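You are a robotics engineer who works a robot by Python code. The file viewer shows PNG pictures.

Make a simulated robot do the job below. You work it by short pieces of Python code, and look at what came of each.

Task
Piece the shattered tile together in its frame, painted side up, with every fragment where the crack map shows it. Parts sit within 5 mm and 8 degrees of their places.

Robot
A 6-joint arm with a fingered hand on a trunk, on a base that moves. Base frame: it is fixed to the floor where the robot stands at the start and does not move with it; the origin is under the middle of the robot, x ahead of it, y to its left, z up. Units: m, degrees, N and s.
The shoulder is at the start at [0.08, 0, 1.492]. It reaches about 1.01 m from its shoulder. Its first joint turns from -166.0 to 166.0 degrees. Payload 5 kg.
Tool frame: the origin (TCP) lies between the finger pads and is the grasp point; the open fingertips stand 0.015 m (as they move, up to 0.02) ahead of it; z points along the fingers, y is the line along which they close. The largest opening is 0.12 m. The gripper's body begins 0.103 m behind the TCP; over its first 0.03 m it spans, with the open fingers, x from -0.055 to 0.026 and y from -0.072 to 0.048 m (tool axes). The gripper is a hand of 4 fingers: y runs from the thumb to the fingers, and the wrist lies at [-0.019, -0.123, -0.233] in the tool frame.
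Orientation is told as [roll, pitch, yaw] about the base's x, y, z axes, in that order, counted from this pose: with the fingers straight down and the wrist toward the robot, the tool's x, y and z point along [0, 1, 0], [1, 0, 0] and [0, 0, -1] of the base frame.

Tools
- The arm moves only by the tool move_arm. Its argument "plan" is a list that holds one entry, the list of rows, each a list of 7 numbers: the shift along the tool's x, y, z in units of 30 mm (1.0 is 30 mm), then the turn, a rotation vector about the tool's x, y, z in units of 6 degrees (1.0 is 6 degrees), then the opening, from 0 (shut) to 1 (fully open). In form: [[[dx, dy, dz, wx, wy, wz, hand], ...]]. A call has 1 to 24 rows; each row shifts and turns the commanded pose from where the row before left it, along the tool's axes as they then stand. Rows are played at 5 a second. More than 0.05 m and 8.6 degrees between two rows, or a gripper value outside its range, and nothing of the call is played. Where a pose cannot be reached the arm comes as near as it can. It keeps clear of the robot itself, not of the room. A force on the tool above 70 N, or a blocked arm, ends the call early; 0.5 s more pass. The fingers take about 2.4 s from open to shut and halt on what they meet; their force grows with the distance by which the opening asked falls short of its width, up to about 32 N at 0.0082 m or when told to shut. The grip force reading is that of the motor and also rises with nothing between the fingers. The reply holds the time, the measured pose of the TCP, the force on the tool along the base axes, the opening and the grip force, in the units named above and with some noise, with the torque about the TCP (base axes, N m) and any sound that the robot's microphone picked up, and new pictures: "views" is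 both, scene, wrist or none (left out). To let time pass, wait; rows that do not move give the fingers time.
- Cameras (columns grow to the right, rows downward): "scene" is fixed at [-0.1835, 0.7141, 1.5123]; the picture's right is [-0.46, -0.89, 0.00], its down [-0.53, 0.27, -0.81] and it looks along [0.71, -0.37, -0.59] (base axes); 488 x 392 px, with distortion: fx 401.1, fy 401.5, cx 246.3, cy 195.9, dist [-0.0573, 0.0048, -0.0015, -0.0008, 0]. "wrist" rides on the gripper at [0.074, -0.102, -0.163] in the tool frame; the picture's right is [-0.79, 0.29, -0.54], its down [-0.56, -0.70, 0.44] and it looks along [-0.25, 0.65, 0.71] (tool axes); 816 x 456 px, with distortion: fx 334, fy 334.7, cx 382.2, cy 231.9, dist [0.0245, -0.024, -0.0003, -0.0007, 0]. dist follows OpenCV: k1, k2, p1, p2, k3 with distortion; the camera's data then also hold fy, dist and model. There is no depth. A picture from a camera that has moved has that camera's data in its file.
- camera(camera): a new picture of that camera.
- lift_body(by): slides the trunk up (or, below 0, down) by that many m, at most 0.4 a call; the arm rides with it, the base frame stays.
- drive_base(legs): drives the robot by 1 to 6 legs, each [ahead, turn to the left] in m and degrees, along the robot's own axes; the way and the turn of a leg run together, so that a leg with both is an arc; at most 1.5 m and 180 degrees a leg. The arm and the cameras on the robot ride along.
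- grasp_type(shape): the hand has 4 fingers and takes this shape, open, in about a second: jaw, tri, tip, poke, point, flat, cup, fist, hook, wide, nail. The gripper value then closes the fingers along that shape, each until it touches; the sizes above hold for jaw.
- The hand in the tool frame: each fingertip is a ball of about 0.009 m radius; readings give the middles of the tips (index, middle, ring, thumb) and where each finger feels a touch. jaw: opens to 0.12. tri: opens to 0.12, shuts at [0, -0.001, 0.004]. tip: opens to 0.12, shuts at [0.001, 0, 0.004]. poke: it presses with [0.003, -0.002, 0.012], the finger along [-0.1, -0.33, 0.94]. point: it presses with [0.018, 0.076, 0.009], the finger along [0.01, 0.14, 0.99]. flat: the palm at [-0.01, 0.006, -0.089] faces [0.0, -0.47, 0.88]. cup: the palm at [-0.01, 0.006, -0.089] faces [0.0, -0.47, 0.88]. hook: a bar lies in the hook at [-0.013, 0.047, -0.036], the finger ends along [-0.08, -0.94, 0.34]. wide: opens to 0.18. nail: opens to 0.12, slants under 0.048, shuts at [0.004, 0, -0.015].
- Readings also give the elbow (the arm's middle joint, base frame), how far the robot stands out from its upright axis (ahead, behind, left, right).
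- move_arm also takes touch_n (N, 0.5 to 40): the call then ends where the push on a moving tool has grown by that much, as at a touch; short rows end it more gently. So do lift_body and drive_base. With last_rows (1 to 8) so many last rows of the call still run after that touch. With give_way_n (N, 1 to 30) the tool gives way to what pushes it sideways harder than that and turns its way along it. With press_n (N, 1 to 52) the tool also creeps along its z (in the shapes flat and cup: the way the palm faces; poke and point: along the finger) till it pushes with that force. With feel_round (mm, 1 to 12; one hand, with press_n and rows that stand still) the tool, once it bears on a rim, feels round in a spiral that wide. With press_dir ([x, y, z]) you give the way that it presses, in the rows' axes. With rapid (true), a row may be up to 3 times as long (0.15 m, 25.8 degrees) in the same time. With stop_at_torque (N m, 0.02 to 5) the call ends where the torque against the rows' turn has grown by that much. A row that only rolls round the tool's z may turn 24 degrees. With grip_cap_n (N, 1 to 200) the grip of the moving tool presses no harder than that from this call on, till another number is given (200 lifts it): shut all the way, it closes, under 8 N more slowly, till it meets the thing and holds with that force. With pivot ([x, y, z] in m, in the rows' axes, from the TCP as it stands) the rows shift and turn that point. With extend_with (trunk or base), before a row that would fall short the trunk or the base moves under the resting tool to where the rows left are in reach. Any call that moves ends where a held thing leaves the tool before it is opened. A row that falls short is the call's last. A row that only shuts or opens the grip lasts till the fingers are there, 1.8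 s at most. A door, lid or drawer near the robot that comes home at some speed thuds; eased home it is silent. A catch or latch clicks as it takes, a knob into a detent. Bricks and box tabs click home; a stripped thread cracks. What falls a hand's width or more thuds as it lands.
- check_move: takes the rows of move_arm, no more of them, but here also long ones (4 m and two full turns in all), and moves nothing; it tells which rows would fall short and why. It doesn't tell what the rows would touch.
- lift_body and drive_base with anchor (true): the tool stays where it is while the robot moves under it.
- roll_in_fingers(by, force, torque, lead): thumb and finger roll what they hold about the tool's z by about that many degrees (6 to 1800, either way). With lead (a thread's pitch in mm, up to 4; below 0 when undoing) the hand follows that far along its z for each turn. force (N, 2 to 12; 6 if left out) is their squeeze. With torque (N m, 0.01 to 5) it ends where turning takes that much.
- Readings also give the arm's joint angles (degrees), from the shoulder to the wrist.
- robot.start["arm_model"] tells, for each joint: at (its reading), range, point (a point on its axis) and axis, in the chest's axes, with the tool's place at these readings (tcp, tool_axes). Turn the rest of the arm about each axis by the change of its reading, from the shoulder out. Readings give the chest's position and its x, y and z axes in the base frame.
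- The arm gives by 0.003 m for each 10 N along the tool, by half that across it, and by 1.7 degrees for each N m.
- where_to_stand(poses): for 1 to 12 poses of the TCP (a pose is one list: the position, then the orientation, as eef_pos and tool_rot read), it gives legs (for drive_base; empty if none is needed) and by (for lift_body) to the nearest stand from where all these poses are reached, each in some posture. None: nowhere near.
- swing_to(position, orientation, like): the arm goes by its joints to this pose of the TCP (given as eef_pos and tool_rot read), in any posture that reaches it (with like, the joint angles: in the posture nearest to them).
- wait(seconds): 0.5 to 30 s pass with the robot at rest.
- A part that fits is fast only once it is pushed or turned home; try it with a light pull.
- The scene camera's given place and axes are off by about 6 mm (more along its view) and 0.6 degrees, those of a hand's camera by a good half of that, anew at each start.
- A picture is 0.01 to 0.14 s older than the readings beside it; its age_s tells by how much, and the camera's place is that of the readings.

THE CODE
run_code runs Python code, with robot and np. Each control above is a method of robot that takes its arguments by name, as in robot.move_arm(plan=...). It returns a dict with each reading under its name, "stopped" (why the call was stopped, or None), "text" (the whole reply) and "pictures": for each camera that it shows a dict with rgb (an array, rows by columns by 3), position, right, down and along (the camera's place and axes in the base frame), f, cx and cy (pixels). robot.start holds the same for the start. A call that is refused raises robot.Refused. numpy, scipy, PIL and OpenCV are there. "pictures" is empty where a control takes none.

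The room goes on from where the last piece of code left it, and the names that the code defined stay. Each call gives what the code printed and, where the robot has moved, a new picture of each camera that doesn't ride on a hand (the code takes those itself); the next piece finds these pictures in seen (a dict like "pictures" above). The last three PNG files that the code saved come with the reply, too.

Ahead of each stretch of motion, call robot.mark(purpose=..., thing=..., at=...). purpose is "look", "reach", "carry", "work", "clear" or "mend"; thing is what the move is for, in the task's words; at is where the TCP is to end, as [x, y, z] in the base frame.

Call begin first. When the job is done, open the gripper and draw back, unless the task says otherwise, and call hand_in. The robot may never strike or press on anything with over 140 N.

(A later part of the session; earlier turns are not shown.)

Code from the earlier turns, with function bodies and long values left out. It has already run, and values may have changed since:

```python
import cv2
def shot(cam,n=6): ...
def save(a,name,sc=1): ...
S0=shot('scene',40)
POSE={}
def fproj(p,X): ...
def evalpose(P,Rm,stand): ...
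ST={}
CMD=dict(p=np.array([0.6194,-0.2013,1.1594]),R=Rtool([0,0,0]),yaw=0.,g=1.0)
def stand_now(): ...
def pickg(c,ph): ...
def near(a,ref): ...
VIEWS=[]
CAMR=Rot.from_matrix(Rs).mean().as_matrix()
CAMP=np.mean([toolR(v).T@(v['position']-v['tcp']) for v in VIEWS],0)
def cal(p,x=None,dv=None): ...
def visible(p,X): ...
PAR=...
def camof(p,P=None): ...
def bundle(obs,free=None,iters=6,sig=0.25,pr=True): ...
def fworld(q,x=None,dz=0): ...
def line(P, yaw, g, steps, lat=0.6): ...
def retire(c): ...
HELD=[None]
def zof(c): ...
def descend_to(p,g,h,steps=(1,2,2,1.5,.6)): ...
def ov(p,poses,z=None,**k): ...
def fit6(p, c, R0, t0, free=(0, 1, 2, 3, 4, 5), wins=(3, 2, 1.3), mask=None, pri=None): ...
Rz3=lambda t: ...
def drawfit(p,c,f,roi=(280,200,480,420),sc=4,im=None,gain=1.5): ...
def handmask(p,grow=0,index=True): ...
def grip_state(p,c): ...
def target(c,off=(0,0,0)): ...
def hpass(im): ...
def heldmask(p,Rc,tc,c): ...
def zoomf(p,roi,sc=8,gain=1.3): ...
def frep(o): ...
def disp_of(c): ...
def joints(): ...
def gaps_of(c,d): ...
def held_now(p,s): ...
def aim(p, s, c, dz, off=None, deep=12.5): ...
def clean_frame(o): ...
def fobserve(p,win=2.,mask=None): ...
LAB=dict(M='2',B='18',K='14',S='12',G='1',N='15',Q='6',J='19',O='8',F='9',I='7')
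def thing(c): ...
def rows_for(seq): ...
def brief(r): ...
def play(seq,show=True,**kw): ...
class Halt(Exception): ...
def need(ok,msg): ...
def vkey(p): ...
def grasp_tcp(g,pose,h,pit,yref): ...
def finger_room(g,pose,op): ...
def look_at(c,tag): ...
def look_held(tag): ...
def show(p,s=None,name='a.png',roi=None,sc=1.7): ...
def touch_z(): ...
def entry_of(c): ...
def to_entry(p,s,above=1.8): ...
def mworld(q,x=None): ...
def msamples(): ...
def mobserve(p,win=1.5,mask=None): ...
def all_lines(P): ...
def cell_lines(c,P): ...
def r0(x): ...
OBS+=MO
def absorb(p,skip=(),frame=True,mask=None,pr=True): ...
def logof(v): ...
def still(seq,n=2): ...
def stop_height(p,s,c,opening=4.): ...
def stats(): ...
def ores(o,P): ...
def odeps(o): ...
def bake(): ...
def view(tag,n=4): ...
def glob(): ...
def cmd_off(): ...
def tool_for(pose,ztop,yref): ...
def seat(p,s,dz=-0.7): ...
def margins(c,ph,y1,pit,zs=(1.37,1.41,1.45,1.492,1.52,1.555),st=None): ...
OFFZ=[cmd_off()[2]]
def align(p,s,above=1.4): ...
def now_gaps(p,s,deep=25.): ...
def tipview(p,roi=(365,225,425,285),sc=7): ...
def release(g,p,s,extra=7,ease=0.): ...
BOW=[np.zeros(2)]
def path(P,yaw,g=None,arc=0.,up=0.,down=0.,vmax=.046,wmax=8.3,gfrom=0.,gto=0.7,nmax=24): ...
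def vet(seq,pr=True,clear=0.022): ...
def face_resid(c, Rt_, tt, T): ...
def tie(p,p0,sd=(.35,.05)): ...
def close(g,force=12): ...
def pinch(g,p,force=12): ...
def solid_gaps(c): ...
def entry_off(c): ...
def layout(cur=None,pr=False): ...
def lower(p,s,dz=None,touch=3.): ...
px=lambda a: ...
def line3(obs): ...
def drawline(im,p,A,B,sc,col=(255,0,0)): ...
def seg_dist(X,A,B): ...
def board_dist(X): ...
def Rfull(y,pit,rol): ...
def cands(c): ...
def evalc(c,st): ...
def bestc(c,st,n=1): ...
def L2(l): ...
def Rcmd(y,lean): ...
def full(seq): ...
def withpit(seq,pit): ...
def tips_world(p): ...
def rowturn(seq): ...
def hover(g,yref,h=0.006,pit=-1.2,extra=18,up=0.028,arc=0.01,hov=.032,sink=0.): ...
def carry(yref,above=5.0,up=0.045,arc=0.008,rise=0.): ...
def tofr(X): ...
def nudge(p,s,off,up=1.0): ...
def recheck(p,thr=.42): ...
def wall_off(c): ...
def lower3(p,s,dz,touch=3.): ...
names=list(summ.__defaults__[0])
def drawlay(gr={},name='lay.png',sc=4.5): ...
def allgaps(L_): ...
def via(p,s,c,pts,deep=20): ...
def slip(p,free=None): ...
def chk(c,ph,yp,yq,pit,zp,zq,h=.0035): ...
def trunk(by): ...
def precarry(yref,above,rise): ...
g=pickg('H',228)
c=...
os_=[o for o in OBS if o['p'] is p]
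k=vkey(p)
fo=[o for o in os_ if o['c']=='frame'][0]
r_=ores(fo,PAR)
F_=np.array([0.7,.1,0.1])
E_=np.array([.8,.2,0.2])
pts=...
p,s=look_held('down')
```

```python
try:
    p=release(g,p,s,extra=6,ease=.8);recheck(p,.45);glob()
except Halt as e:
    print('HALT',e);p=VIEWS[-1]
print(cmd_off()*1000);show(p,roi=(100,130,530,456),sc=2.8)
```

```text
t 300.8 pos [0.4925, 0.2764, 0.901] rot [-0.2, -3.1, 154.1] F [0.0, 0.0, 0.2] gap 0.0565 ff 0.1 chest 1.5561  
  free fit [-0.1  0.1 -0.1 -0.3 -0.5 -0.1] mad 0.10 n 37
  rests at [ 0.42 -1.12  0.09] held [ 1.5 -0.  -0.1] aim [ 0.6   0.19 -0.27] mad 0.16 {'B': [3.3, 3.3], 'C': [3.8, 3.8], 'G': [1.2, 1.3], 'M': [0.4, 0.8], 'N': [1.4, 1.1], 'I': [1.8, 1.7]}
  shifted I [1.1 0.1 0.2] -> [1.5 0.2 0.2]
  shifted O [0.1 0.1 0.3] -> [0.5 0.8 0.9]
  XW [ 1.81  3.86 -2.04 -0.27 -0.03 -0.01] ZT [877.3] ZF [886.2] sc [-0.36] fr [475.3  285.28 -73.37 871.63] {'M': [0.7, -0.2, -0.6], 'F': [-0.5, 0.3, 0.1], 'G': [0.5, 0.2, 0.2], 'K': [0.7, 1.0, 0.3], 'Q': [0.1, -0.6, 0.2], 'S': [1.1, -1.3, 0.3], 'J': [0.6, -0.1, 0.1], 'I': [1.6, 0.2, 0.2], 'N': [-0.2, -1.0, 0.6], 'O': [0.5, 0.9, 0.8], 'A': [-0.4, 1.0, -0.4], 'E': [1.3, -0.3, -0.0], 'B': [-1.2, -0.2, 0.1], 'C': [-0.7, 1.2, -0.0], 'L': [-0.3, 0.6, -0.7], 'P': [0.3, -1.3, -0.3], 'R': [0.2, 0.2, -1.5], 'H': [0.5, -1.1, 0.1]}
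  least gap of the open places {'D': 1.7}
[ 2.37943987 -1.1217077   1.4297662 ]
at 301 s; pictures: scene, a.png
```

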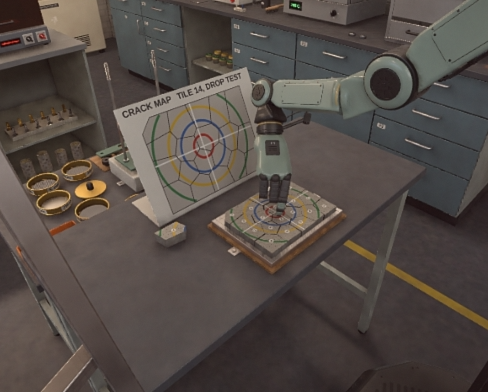

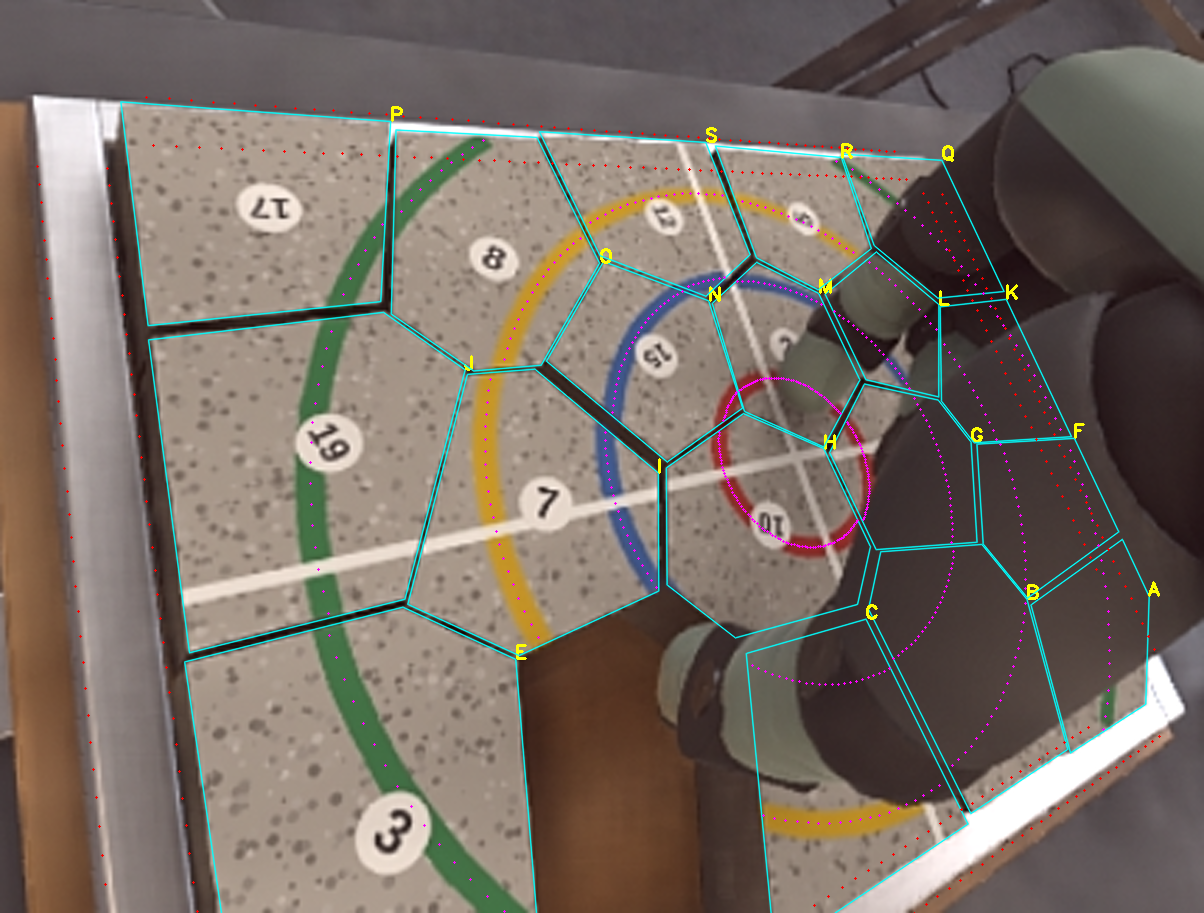

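```python
OFFZ[0]=0.;BOW[0]=np.array([-.012,0.]);g=pickg('D',94);print(g)
try:
    p=hover(g,119,h=.004,pit=[.5,-10],up=.02,arc=0.,sink=.136)
except Halt as e:
    print('HALT',e);p=VIEWS[-1]
brief(ST['r']);show(p);print(POSE['D'],cmd_off()*1000)
```

```text
{'c': 'D', 'ph': 94, 'mid': array([-0.0011093 ,  0.01586377]), 'w': np.float64(62.06622749899998), 'an': np.float64(4.2655233514792155), 'off': np.float64(0.4838113258608785), 'mg': np.float64(10.531669502898112), 'cost': np.float64(0.14098159759233217), 'ed': (np.int64(3), np.int64(1))}
  rows 9 joint margin 7.1 board 0.112 | every row is in reach
  trunk 1.5556 -> 1.4216 [0.5367, 0.5439, 0.911] 
  hoverD [ 1.17  1.74  0.05 -0.21  0.2  -0.05] [('A', 17, 0.3), ('D', 63, 0.22), ('frame', 28, 0.32)]
  t 305.3 pos [0.5367, 0.5439, 0.911] rot [-10.0, 0.1, 118.9] F [-0.9, -0.3, -0.4] gap 0.0785 ff 0.0 chest 1.4216  
[0.54077687 0.54256723 0.43457385] [ 2.71411483 -0.26620154 -0.11592257]
at 305 s; pictures: scene, a.png
```

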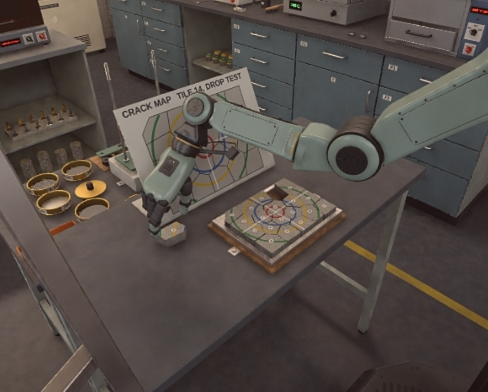

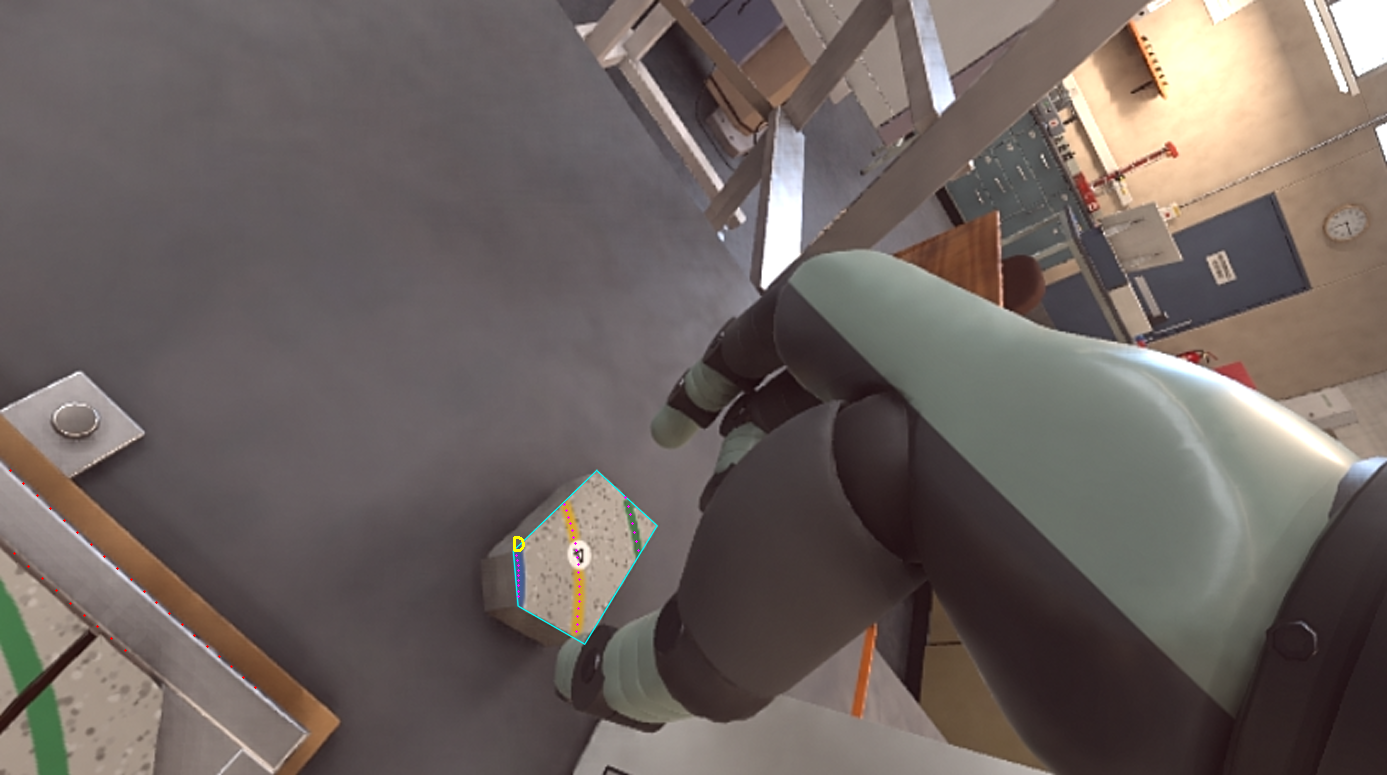

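```python
print(p['tips'])
try:
    p=pinch(g,p,12)
except Halt as e:
    print('HALT',e);p=VIEWS[-1]
brief(ST['r']);show(p,roi=(250,180,520,430),sc=3.5);print(cmd_off()*1000)
if HELD[0]:
    s=slip(p);print('tips under top',((held_now(p,s)[1][2]-tips_world(p)[:,2])*1000).round(1))
    c='D';print(entry_off(c),gaps_of(c,entry_off(c)),layout(c)[0][c],gaps_of(c,layout(c)[0][c]))
```

```text
[[ 0.0001  0.0497  0.0051]
 [-0.0123 -0.0055 -0.0564]
 [-0.0332 -0.0088 -0.0667]
 [ 0.0005 -0.0502  0.0036]]
  atD [ 0.43 -0.63  1.61 -0.28  0.31  0.08] [('A', 17, 0.48), ('D', 46, 0.18), ('frame', 24, 0.32)]
  grasp error mm [-0.3 -0.   0.9]
  t 308.2 pos [0.5404, 0.5457, 0.8762] rot [-10.0, 0.0, 118.9] F [-0.1, 1.4, 0.1] gap 0.057 ff 11.8 chest 1.4216 [[0.0001, 0.0303, 0.0036], None, None, [0.0002, -0.033, 0.0034]] 
in hand D moved [-0.02  1.1   0.13] mad 0.22 n 38 top centre in tool [-1.  -0.4  0.1] tips under top [5.2 3.4]
  t 308.2 pos [0.5404, 0.5457, 0.8762] rot [-10.0, 0.0, 118.9] F [-0.1, 1.4, 0.1] gap 0.057 ff 11.8 chest 1.4216 [[0.0001, 0.0303, 0.0036], None, None, [0.0002, -0.033, 0.0034]] 
[ 2.35598434 -0.61839975  0.08405897]
tips under top [3.8 3.4]
[ 0.45479626  0.97513163 -0.08829764] {'C': [2.7, 2.8], 'H': [2.8, 2.7], 'I': [2.5, 2.3], 'E': [2.6, 2.5], 'wall': [1.2, 1.1]} [ 0.40483353  0.14397908 -0.18057316] {'C': [2.8, 3.0], 'H': [2.2, 2.1], 'I': [1.7, 1.5], 'E': [2.5, 2.4], 'wall': [2.1, 1.9]}
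at 308 s; pictures: scene, a.png
```

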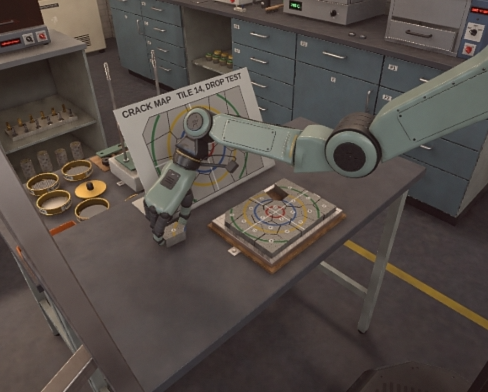

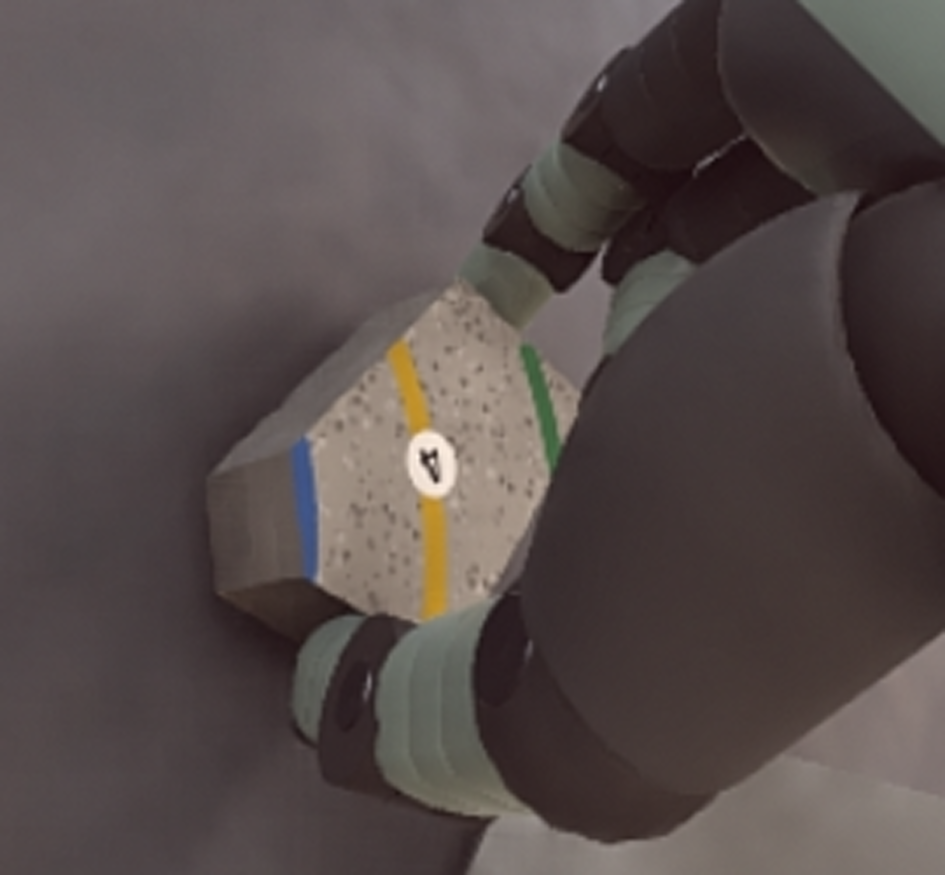

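```python
BOW[0]=np.array([-.025,-.005])
try:
    p,s=carry(21,above=6,up=.045,arc=.008)
    aim(p,s,c,0,entry_off(c),25);stop_height(p,s,c);print(now_gaps(p,s));show(p,s)
except Halt as e:
    print('HALT',e)
brief(ST['r']);print(cmd_off()*1000)
```

```text
rows 17 joint margin 21.2 board 0.048 | every row is in reach
  preD slip [ 0.1   0.18  0.42  0.21 -0.44 -0.16] rms 0.029 [-0.49  0.   -1.02  0.1  -0.03 -0.04] [('A', 56, 0.2), ('B', 80, 0.43), ('C', 64, 0.14), ('E', 15, 0.26), ('F', 69, 0.27), ('G', 55, 0.31), ('H', 55, 0.32), ('I', 37, 0.18), ('J', 24, 0.51), ('K', 33, 0.24), ('L', 31, 0.25), ('M', 42, 0.23), ('N', 21, 0.33), ('frame', 28, 0.17), ('map', 227, 0.19)]
  held: off by [-0.21 -1.06] mm -0.26 deg; top 27.1 over seat; tilt [0.2 0.4]
  tips under top [3.7 2.5] must stop 14.6 mm above seat ('I', 'T')
(array([-0.5,  1.5,  0.2]), {'C': [1.7, 1.6], 'H': [2.4, 2.4], 'I': [3.0, 3.0], 'E': [3.5, 3.7], 'wall': [0.6, 0.7]}, 'dz 27.1')
  t 311.8 pos [0.5474, 0.2521, 0.9144] rot [-9.4, 0.5, 20.7] F [0.1, 0.2, -1.0] gap 0.0569 ff 11.6 chest 1.4216 [[-0.0001, 0.0293, 0.0041], None, None, [-0.0004, -0.0329, 0.0028]] 
[ 1.02600645 -1.44412772  3.55013479]
at 312 s; pictures: scene, a.png
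```

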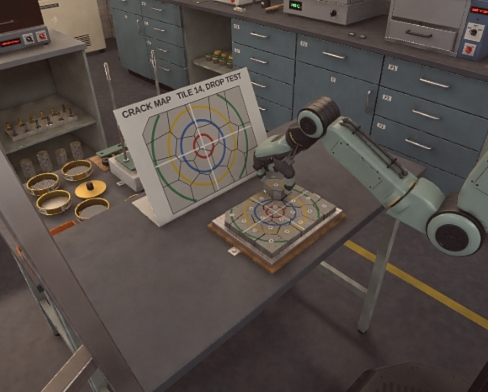

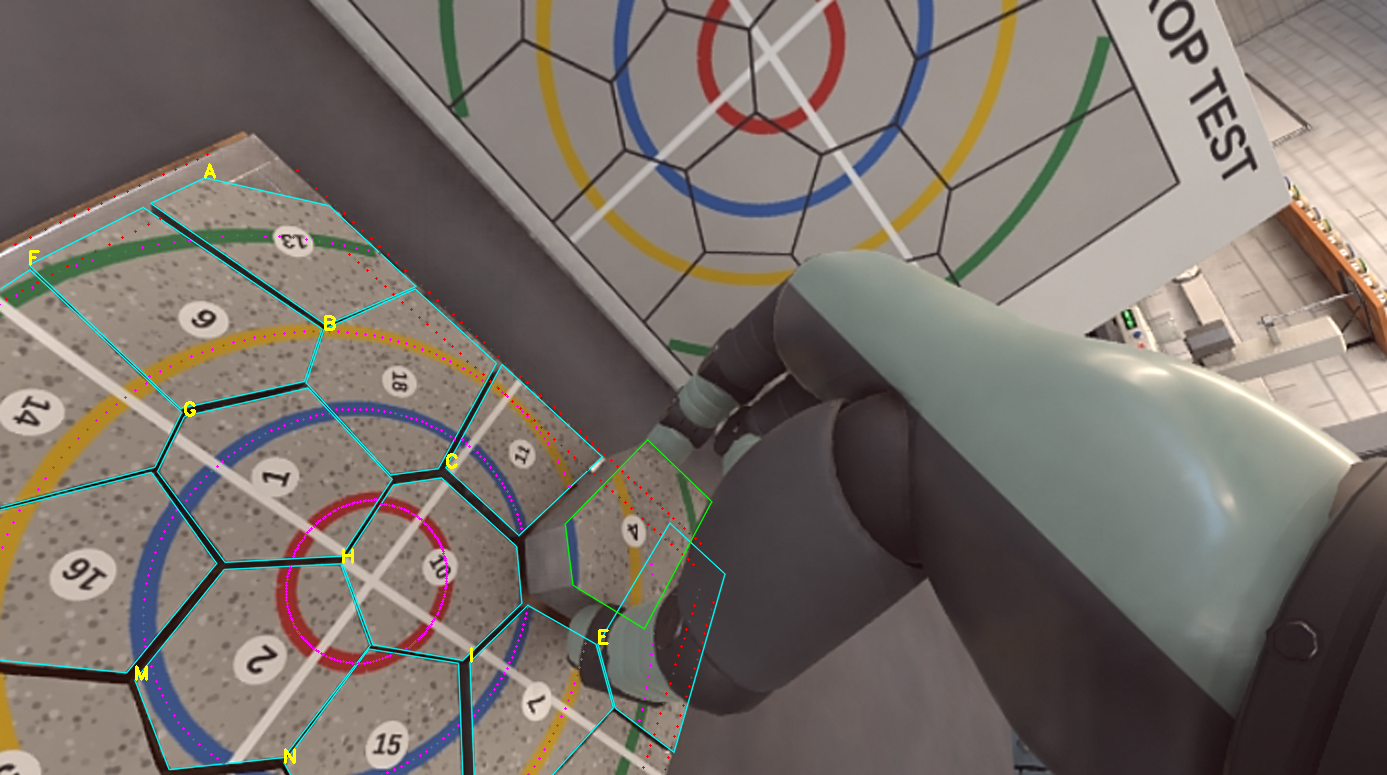

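```python
F_=np.array([0.5,-.5,-.1]);E_=np.array([.2,.9,0.]);print(gaps_of(c,F_))
pts=[(*(E_+(F_-E_)*w),z) for w,z in ((0,26.3),(0,25.3),(0,24),(.2,22.2),(.5,19.9),(.8,17.9),(1,16.4),(1,15.3),(1,14.4),(1,13.7))]
r=play(still(via(p,s,c,pts,deep=23),1),touch_n=2.2);p,s=look_held('down');aim(p,s,c,0);print(now_gaps(p,s,25),now_gaps(p,s,12));show(p,s,roi=(270,220,480,420),sc=4.5)
```

```text
{'C': [3.1, 3.2], 'H': [1.9, 1.8], 'I': [1.0, 0.9], 'E': [2.3, 2.2], 'wall': [2.7, 2.6]}
  t 314.4 pos [0.5453, 0.2517, 0.9019] rot [-9.6, 0.3, 20.2] F [0.7, -0.3, -0.7] gap 0.0569 ff 12.7 chest 1.4216 [[0.0001, 0.0301, 0.0045], None, None, [0.0003, -0.0329, 0.0031]] STOP stopped in row 10: the force on the tool changed by as much as was asked; the commanded pose now lies on the row's line, as far along as the tool got
  downD slip [ 0.21  0.31  0.24  0.09 -0.28 -0.38] rms 0.028 [-0.96 -0.93  0.34  0.05 -0.02  0.06] [('A', 55, 0.13), ('B', 83, 0.44), ('C', 64, 0.14), ('F', 70, 0.33), ('G', 56, 0.39), ('H', 52, 0.54), ('I', 34, 0.21), ('J', 27, 0.68), ('K', 34, 0.23), ('L', 31, 0.3), ('M', 42, 0.3), ('N', 21, 0.31), ('frame', 47, 0.23), ('map', 214, 0.16)]
  held: off by [ 0.57 -0.18] mm -0.15 deg; top 15.1 over seat; tilt [0.2 0.2]
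(array([ 0.1, -0.4, -0. ]), {'C': [2.7, 2.8], 'H': [1.6, 1.6], 'I': [1.1, 1.0], 'E': [2.7, 2.7], 'wall': [2.5, 2.5]}, 'dz 15.1') (array([ 0.1, -0.3, -0. ]), {'C': [2.7, 2.7], 'H': [1.7, 1.6], 'I': [1.2, 1.1], 'E': [2.7, 2.7], 'wall': [2.5, 2.5]}, 'dz 15.1')
at 314 s; pictures: scene, a.png
```

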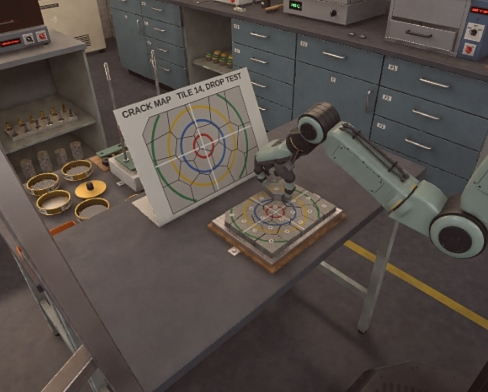

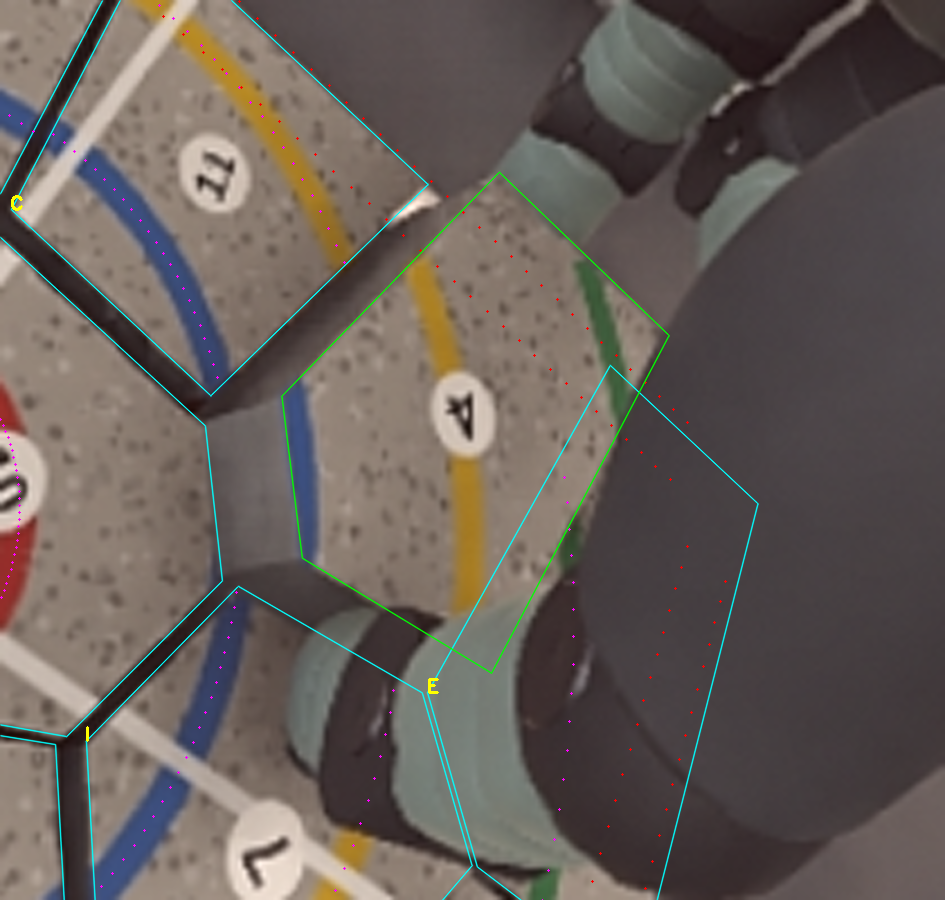

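```python
try:
    p=release(g,p,s,extra=6,ease=0);recheck(p,.42);glob()
except Halt as e:
    print('HALT',e);p=VIEWS[-1]
except Exception as e:
    import traceback;traceback.print_exc();p=VIEWS[-1]
print(cmd_off()*1000);show(p,roi=(0,60,500,456),sc=2.4)
```

```text
t 315.9 pos [0.5449, 0.2519, 0.9022] rot [-9.6, 0.3, 20.2] F [0.0, 0.5, 0.2] gap 0.067 ff 0.1 chest 1.4216  
  free fit [ 0.8 -0.1 -0.6 -0.1 -2.1  0.8] mad 0.13 n 57
  rests at [ 0.16 -0.33 -2.11] held [ 0.1 -0.3 -0. ] aim [ 0.4   0.14 -0.18] mad 0.17 {'C': [1.8, 3.8], 'H': [1.9, 1.1], 'I': [1.9, 0.6], 'E': [3.6, 1.3], 'wall': [3.4, 2.0]}
  shifted H [ 0.5 -1.1  0.1] -> [ 0.4 -1.3 -0.4]
  XW [ 1.77  3.84 -1.59 -0.25 -0.04 -0.02] ZT [876.9] ZF [885.8] sc [-0.38] fr [475.32 285.25 -73.37 871.16] {'M': [0.7, -0.3, -0.4], 'F': [-0.4, 0.3, 0.1], 'G': [0.6, 0.4, 0.3], 'K': [0.7, 1.0, 0.3], 'Q': [0.1, -0.6, 0.2], 'S': [1.1, -1.4, 0.3], 'J': [0.6, -0.3, 0.1], 'I': [1.5, -0.1, 0.3], 'N': [-0.2, -1.1, 0.6], 'O': [0.5, 0.8, 0.8], 'A': [-0.4, 1.0, -0.3], 'E': [1.3, -0.4, -0.0], 'B': [-1.2, -0.2, 0.1], 'C': [-0.7, 1.2, -0.0], 'L': [-0.3, 0.6, -0.8], 'P': [0.3, -1.3, -0.3], 'R': [0.2, 0.2, -1.5], 'H': [0.4, -1.3, -0.3], 'D': [0.2, -0.3, -2.2]}
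  least gap of the open places {}
[ 1.97762537 -2.195508    1.31408887]
at 316 s; pictures: scene, a.png
```

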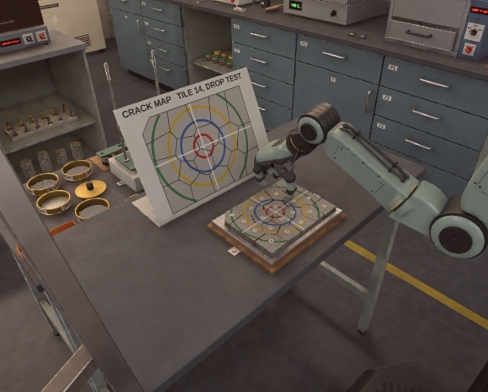

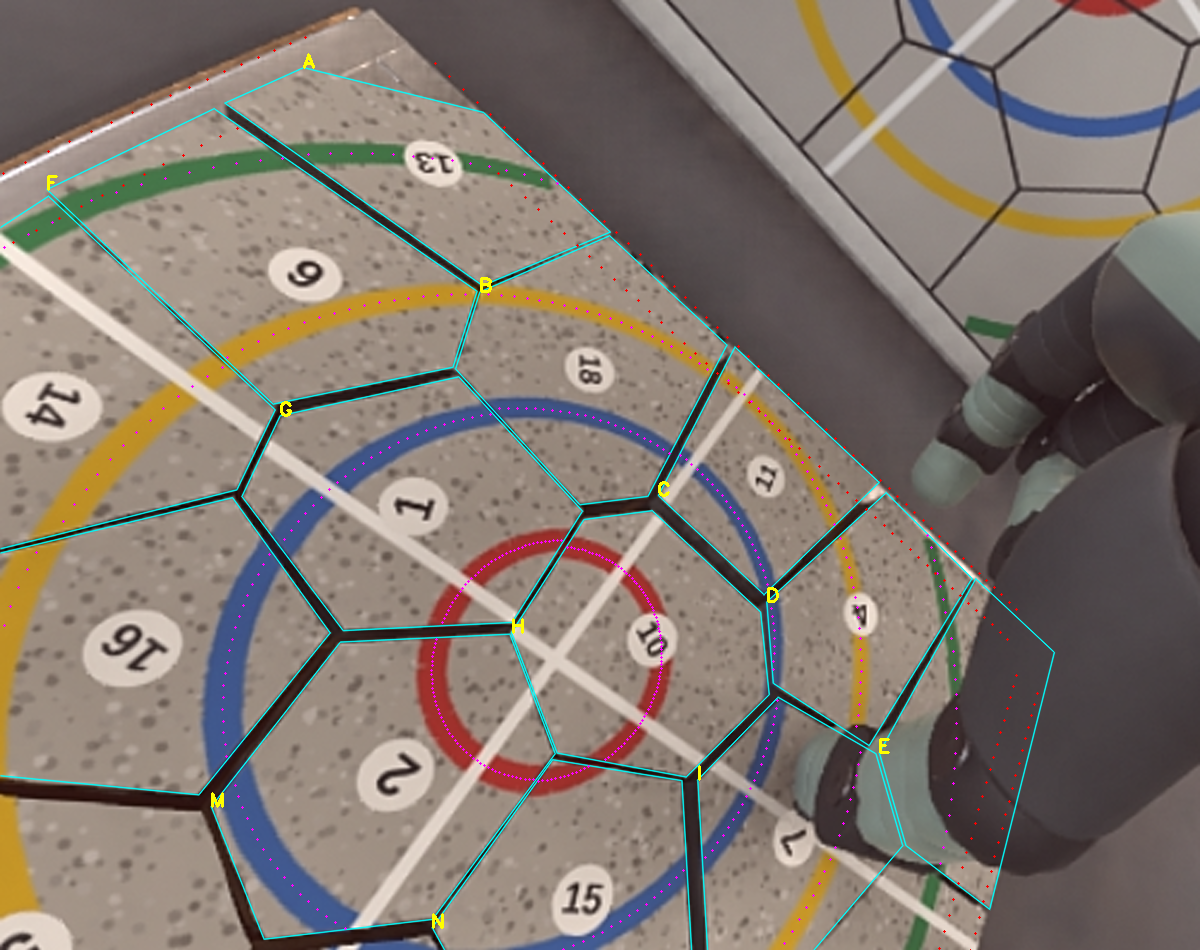

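```python
st=stand_now();res=[];mk=handmask(p,6);cor=fworld(np.array([[x,y] for x in np.linspace(-130,130,7) for y in np.linspace(-100,100,5)]));cor[:,2]=.886
for x in np.arange(.36,.58,.03):
  for y in np.arange(.02,.26,.03):
    for z in (.98,1.01,1.04):
      for yw in (20,35,50,65):
        Rm=Rcmd(yw,[0,0])[0];P=np.array([x,y,z]);q=dict(p);q['position']=P+Rm@CAMP;q['R']=Rm@CAMR;q['right'],q['down'],q['along']=q['R'].T
        if not visible(q,cor).all(): continue
        uv=fproj(q,cor).astype(int)
        if not((uv>8).all() and (uv[:,1]<448).all() and mk[uv[:,1].clip(0,455),uv[:,0].clip(0,815)].all()): continue
        mg,cl,_,_=evalpose(P[None],Rm[None],st)
        if mg[0]>8 and cl[0]>.08: res.append((round(np.linalg.norm(P-CMD['p'])+abs(yw-20)*.001,3),P.round(2).tolist(),yw,round(mg[0]),round(cl[0],2)))
for r_ in sorted(res)[:10]: print(r_)
```

```text
(np.float64(0.157), [0.54, 0.17, 0.98], 65, 9, np.float64(0.14))
(np.float64(0.159), [0.57, 0.17, 0.98], 65, 11, np.float64(0.11))
(np.float64(0.169), [0.51, 0.17, 1.01], 50, 9, np.float64(0.18))
(np.float64(0.182), [0.57, 0.14, 0.98], 65, 9, np.float64(0.12))
(np.float64(0.202), [0.45, 0.11, 0.98], 35, 13, np.float64(0.24))
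(np.float64(0.216), [0.45, 0.11, 1.01], 35, 8, np.float64(0.25))
(np.float64(0.226), [0.45, 0.08, 0.98], 35, 12, np.float64(0.24))
(np.float64(0.241), [0.42, 0.08, 0.98], 35, 10, np.float64(0.27))
at 316 s; pictures: none, as the robot has not moved
```

```python
BOW[0]=np.zeros(2);Pz=np.array([.45,.11,.995])
robot.mark(purpose='clear',thing='the finished tile',at=Pz.tolist())
seq=still(withpit(path(Pz,35,1.0,up=.03,gfrom=.3,gto=.95),[0,0]),1)
if vet(seq): r=play(seq)
p=view('final',8);new=absorb(p);recheck(p,.4)
save(np.clip(p['rgb']*1.15,0,255),'w.png',1.7)
ps=shot('scene',8);save(ps['rgb'][140:300,190:370],'s.png',5.5)
```

```text
rows 7 joint margin 10.7 board 0.093 | every row is in reach
  t 317.8 pos [0.4483, 0.1116, 0.9936] rot [0.2, -0.3, 35.3] F [0.4, -0.4, 0.5] gap 0.1104 ff 0.0 chest 1.4216  
final [-0.24  1.03 -0.16 -0.   -0.03  0.05] [('A', 44, 0.25), ('B', 75, 0.14), ('C', 79, 0.1), ('D', 64, 0.17), ('E', 90, 0.33), ('F', 65, 0.24), ('G', 54, 0.19), ('H', 54, 0.18), ('I', 59, 0.31), ('J', 68, 0.35), ('K', 48, 0.16), ('L', 46, 0.2), ('M', 41, 0.15), ('N', 41, 0.39), ('O', 63, 0.32), ('P', 54, 0.28), ('Q', 73, 0.22), ('R', 55, 0.22), ('S', 61, 0.3), ('frame', 275, 0.3), ('map', 335, 0.11)]
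at 318 s; pictures: scene, w.png, s.png
```

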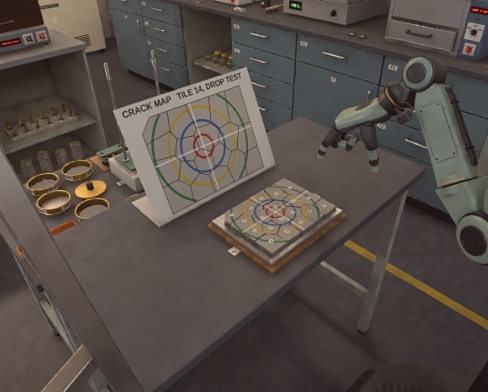

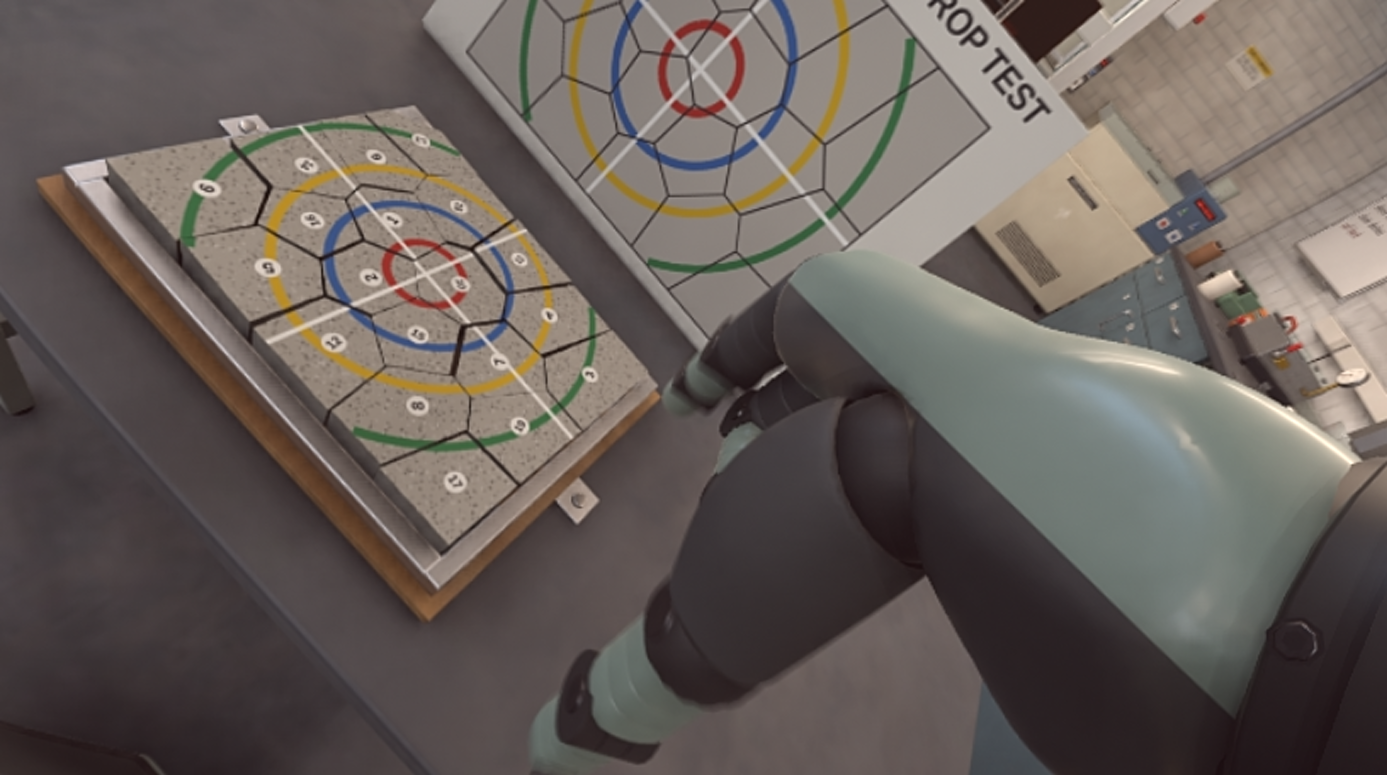

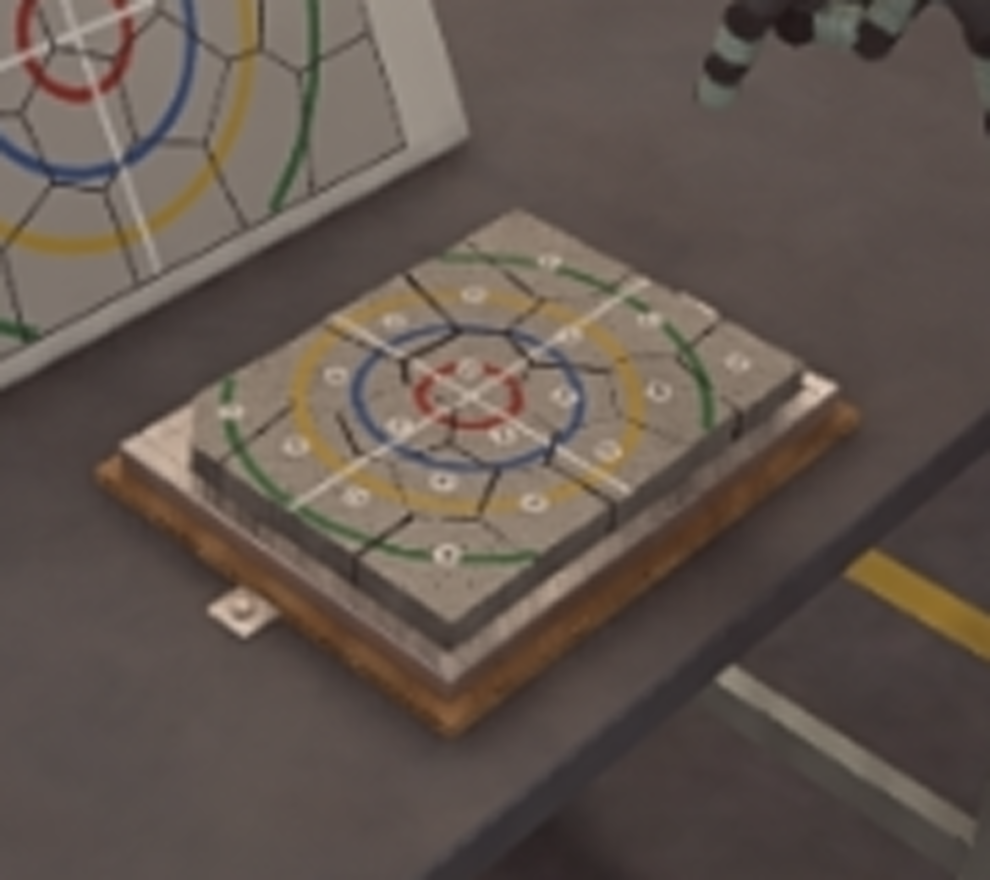

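```python
p=view('final2',10);new=absorb(p,pr=False);cm=camof(p);worst=[0,0];rows=[]
for c in names:
    f=fit6(p,c,Rz3(POSE[c][2]),np.r_[POSE[c][:2],zof(c)],(0,1,5),mask=handmask(p));T=target(c)
    d=np.linalg.norm(f['t'][:2]-T[:2])*1000;a=near(np.degrees(np.arctan2(f['R'][1,0],f['R'][0,0])-T[2]),0)
    # disagreement with the earlier views from other sides shows a wrong height
    print(LAB[c].rjust(2),c,'off %.1f mm %.1f deg'%(d,a),'| vs other views %.1f mm'%(np.linalg.norm(f['t'][:2]-POSE[c][:2])*1000),'mad %.2f'%f['mad']);worst=[max(worst[0],d),max(worst[1],abs(a))]
print(worst,sorted(int(v) for v in LAB.values()))
gx,gy=np.meshgrid(np.arange(-130,130,.4),np.arange(100,-100,-.4));q=np.c_[gx.ravel(),gy.ravel()]
X=fworld(q);X[:,2]=PAR['ZF'][0]/1000;uv=fproj(cm,X).reshape(*gx.shape,2).astype(np.float32);A_=cv2.remap(p['rgb'].astype(np.float32),uv[...,0],uv[...,1],cv2.INTER_CUBIC)
ps=shot('scene',10);cs=cal(ps);uv=fproj(cs,mworld(q)).reshape(*gx.shape,2).astype(np.float32);B_=cv2.remap(ps['rgb'].astype(np.float32),uv[...,0],uv[...,1],cv2.INTER_CUBIC)
save(np.clip(np.hstack([A_*1.3,B_*1.3]),0,255),'cmp.png',1.1)
save(np.clip(np.hstack([S0['rgb'],ps['rgb']]).astype(float),0,255),'se.png',1.5)
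print(ST['r']['finger_gap'],ST['p'])
```

```text
13 A off 1.4 mm 0.2 deg | vs other views 0.4 mm mad 0.27
18 B off 1.0 mm 0.1 deg | vs other views 0.3 mm mad 0.13
11 C off 1.3 mm 0.0 deg | vs other views 0.1 mm mad 0.09
 4 D off 0.3 mm -1.7 deg | vs other views 0.1 mm mad 0.17
 3 E off 1.1 mm -0.1 deg | vs other views 0.5 mm mad 0.23
 9 F off 0.5 mm -0.3 deg | vs other views 0.1 mm mad 0.19
 1 G off 0.8 mm 0.2 deg | vs other views 0.1 mm mad 0.20
10 H off 1.3 mm -0.3 deg | vs other views 0.1 mm mad 0.14
 7 I off 1.8 mm -0.3 deg | vs other views 0.5 mm mad 0.10
19 J off 0.7 mm -0.3 deg | vs other views 0.3 mm mad 0.18
14 K off 1.1 mm 0.8 deg | vs other views 0.2 mm mad 0.25
16 L off 0.4 mm -0.6 deg | vs other views 0.3 mm mad 0.14
 2 M off 0.7 mm -0.5 deg | vs other views 0.1 mm mad 0.22
15 N off 1.1 mm 0.8 deg | vs other views 0.1 mm mad 0.35
 8 O off 0.7 mm 0.7 deg | vs other views 0.3 mm mad 0.18
17 P off 1.1 mm -0.0 deg | vs other views 0.3 mm mad 0.12
 6 Q off 0.7 mm -0.0 deg | vs other views 0.1 mm mad 0.17
 5 R off 0.2 mm -1.6 deg | vs other views 0.1 mm mad 0.17
12 S off 1.4 mm 0.2 deg | vs other views 0.4 mm mad 0.17
[np.float64(1.7808875003256577), np.float64(1.6900642203720224)] [1, 2, 3, 4, 5, 6, 7, 8, 9, 10, 11, 12, 13, 14, 15, 16, 17, 18, 19]
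0.1104 [0.4483 0.1116 0.9936]
at 318 s; pictures: cmp.png, se.png
```

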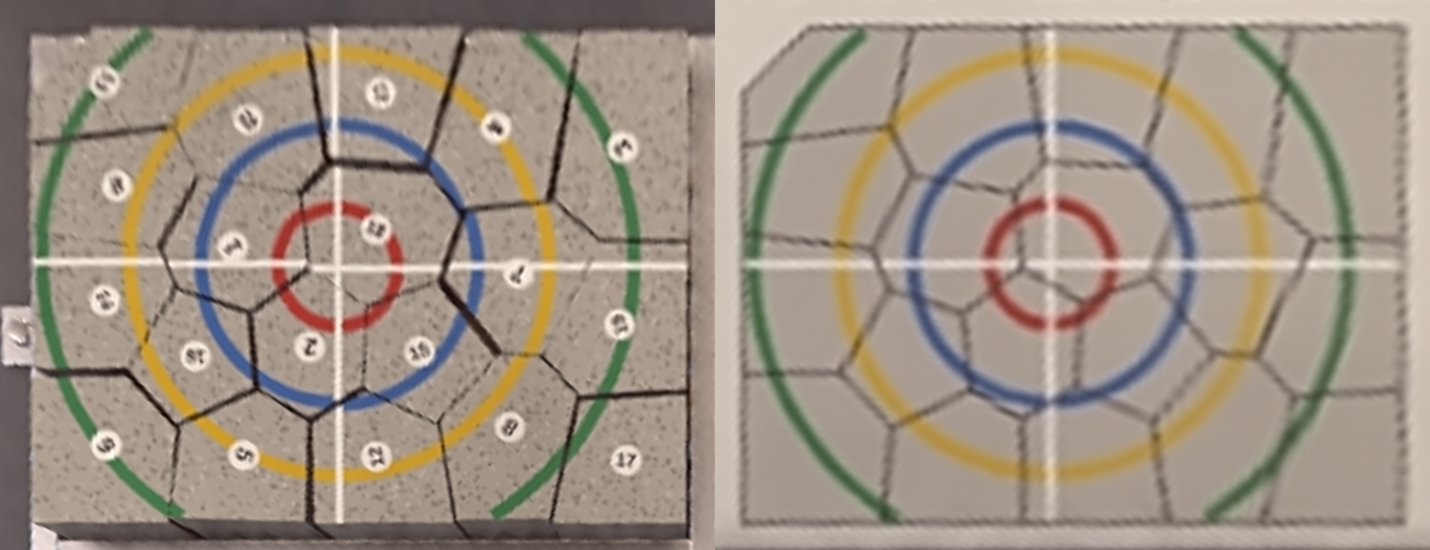

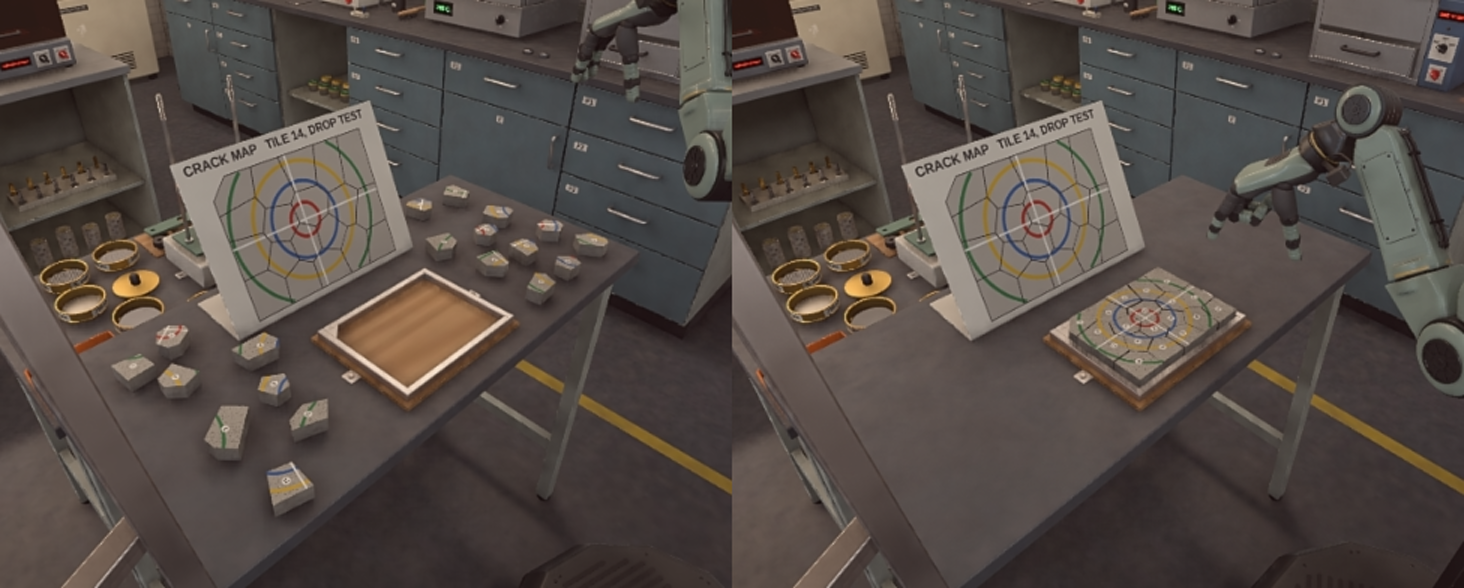

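Request:
hand_in()

```text
Handed in.
```

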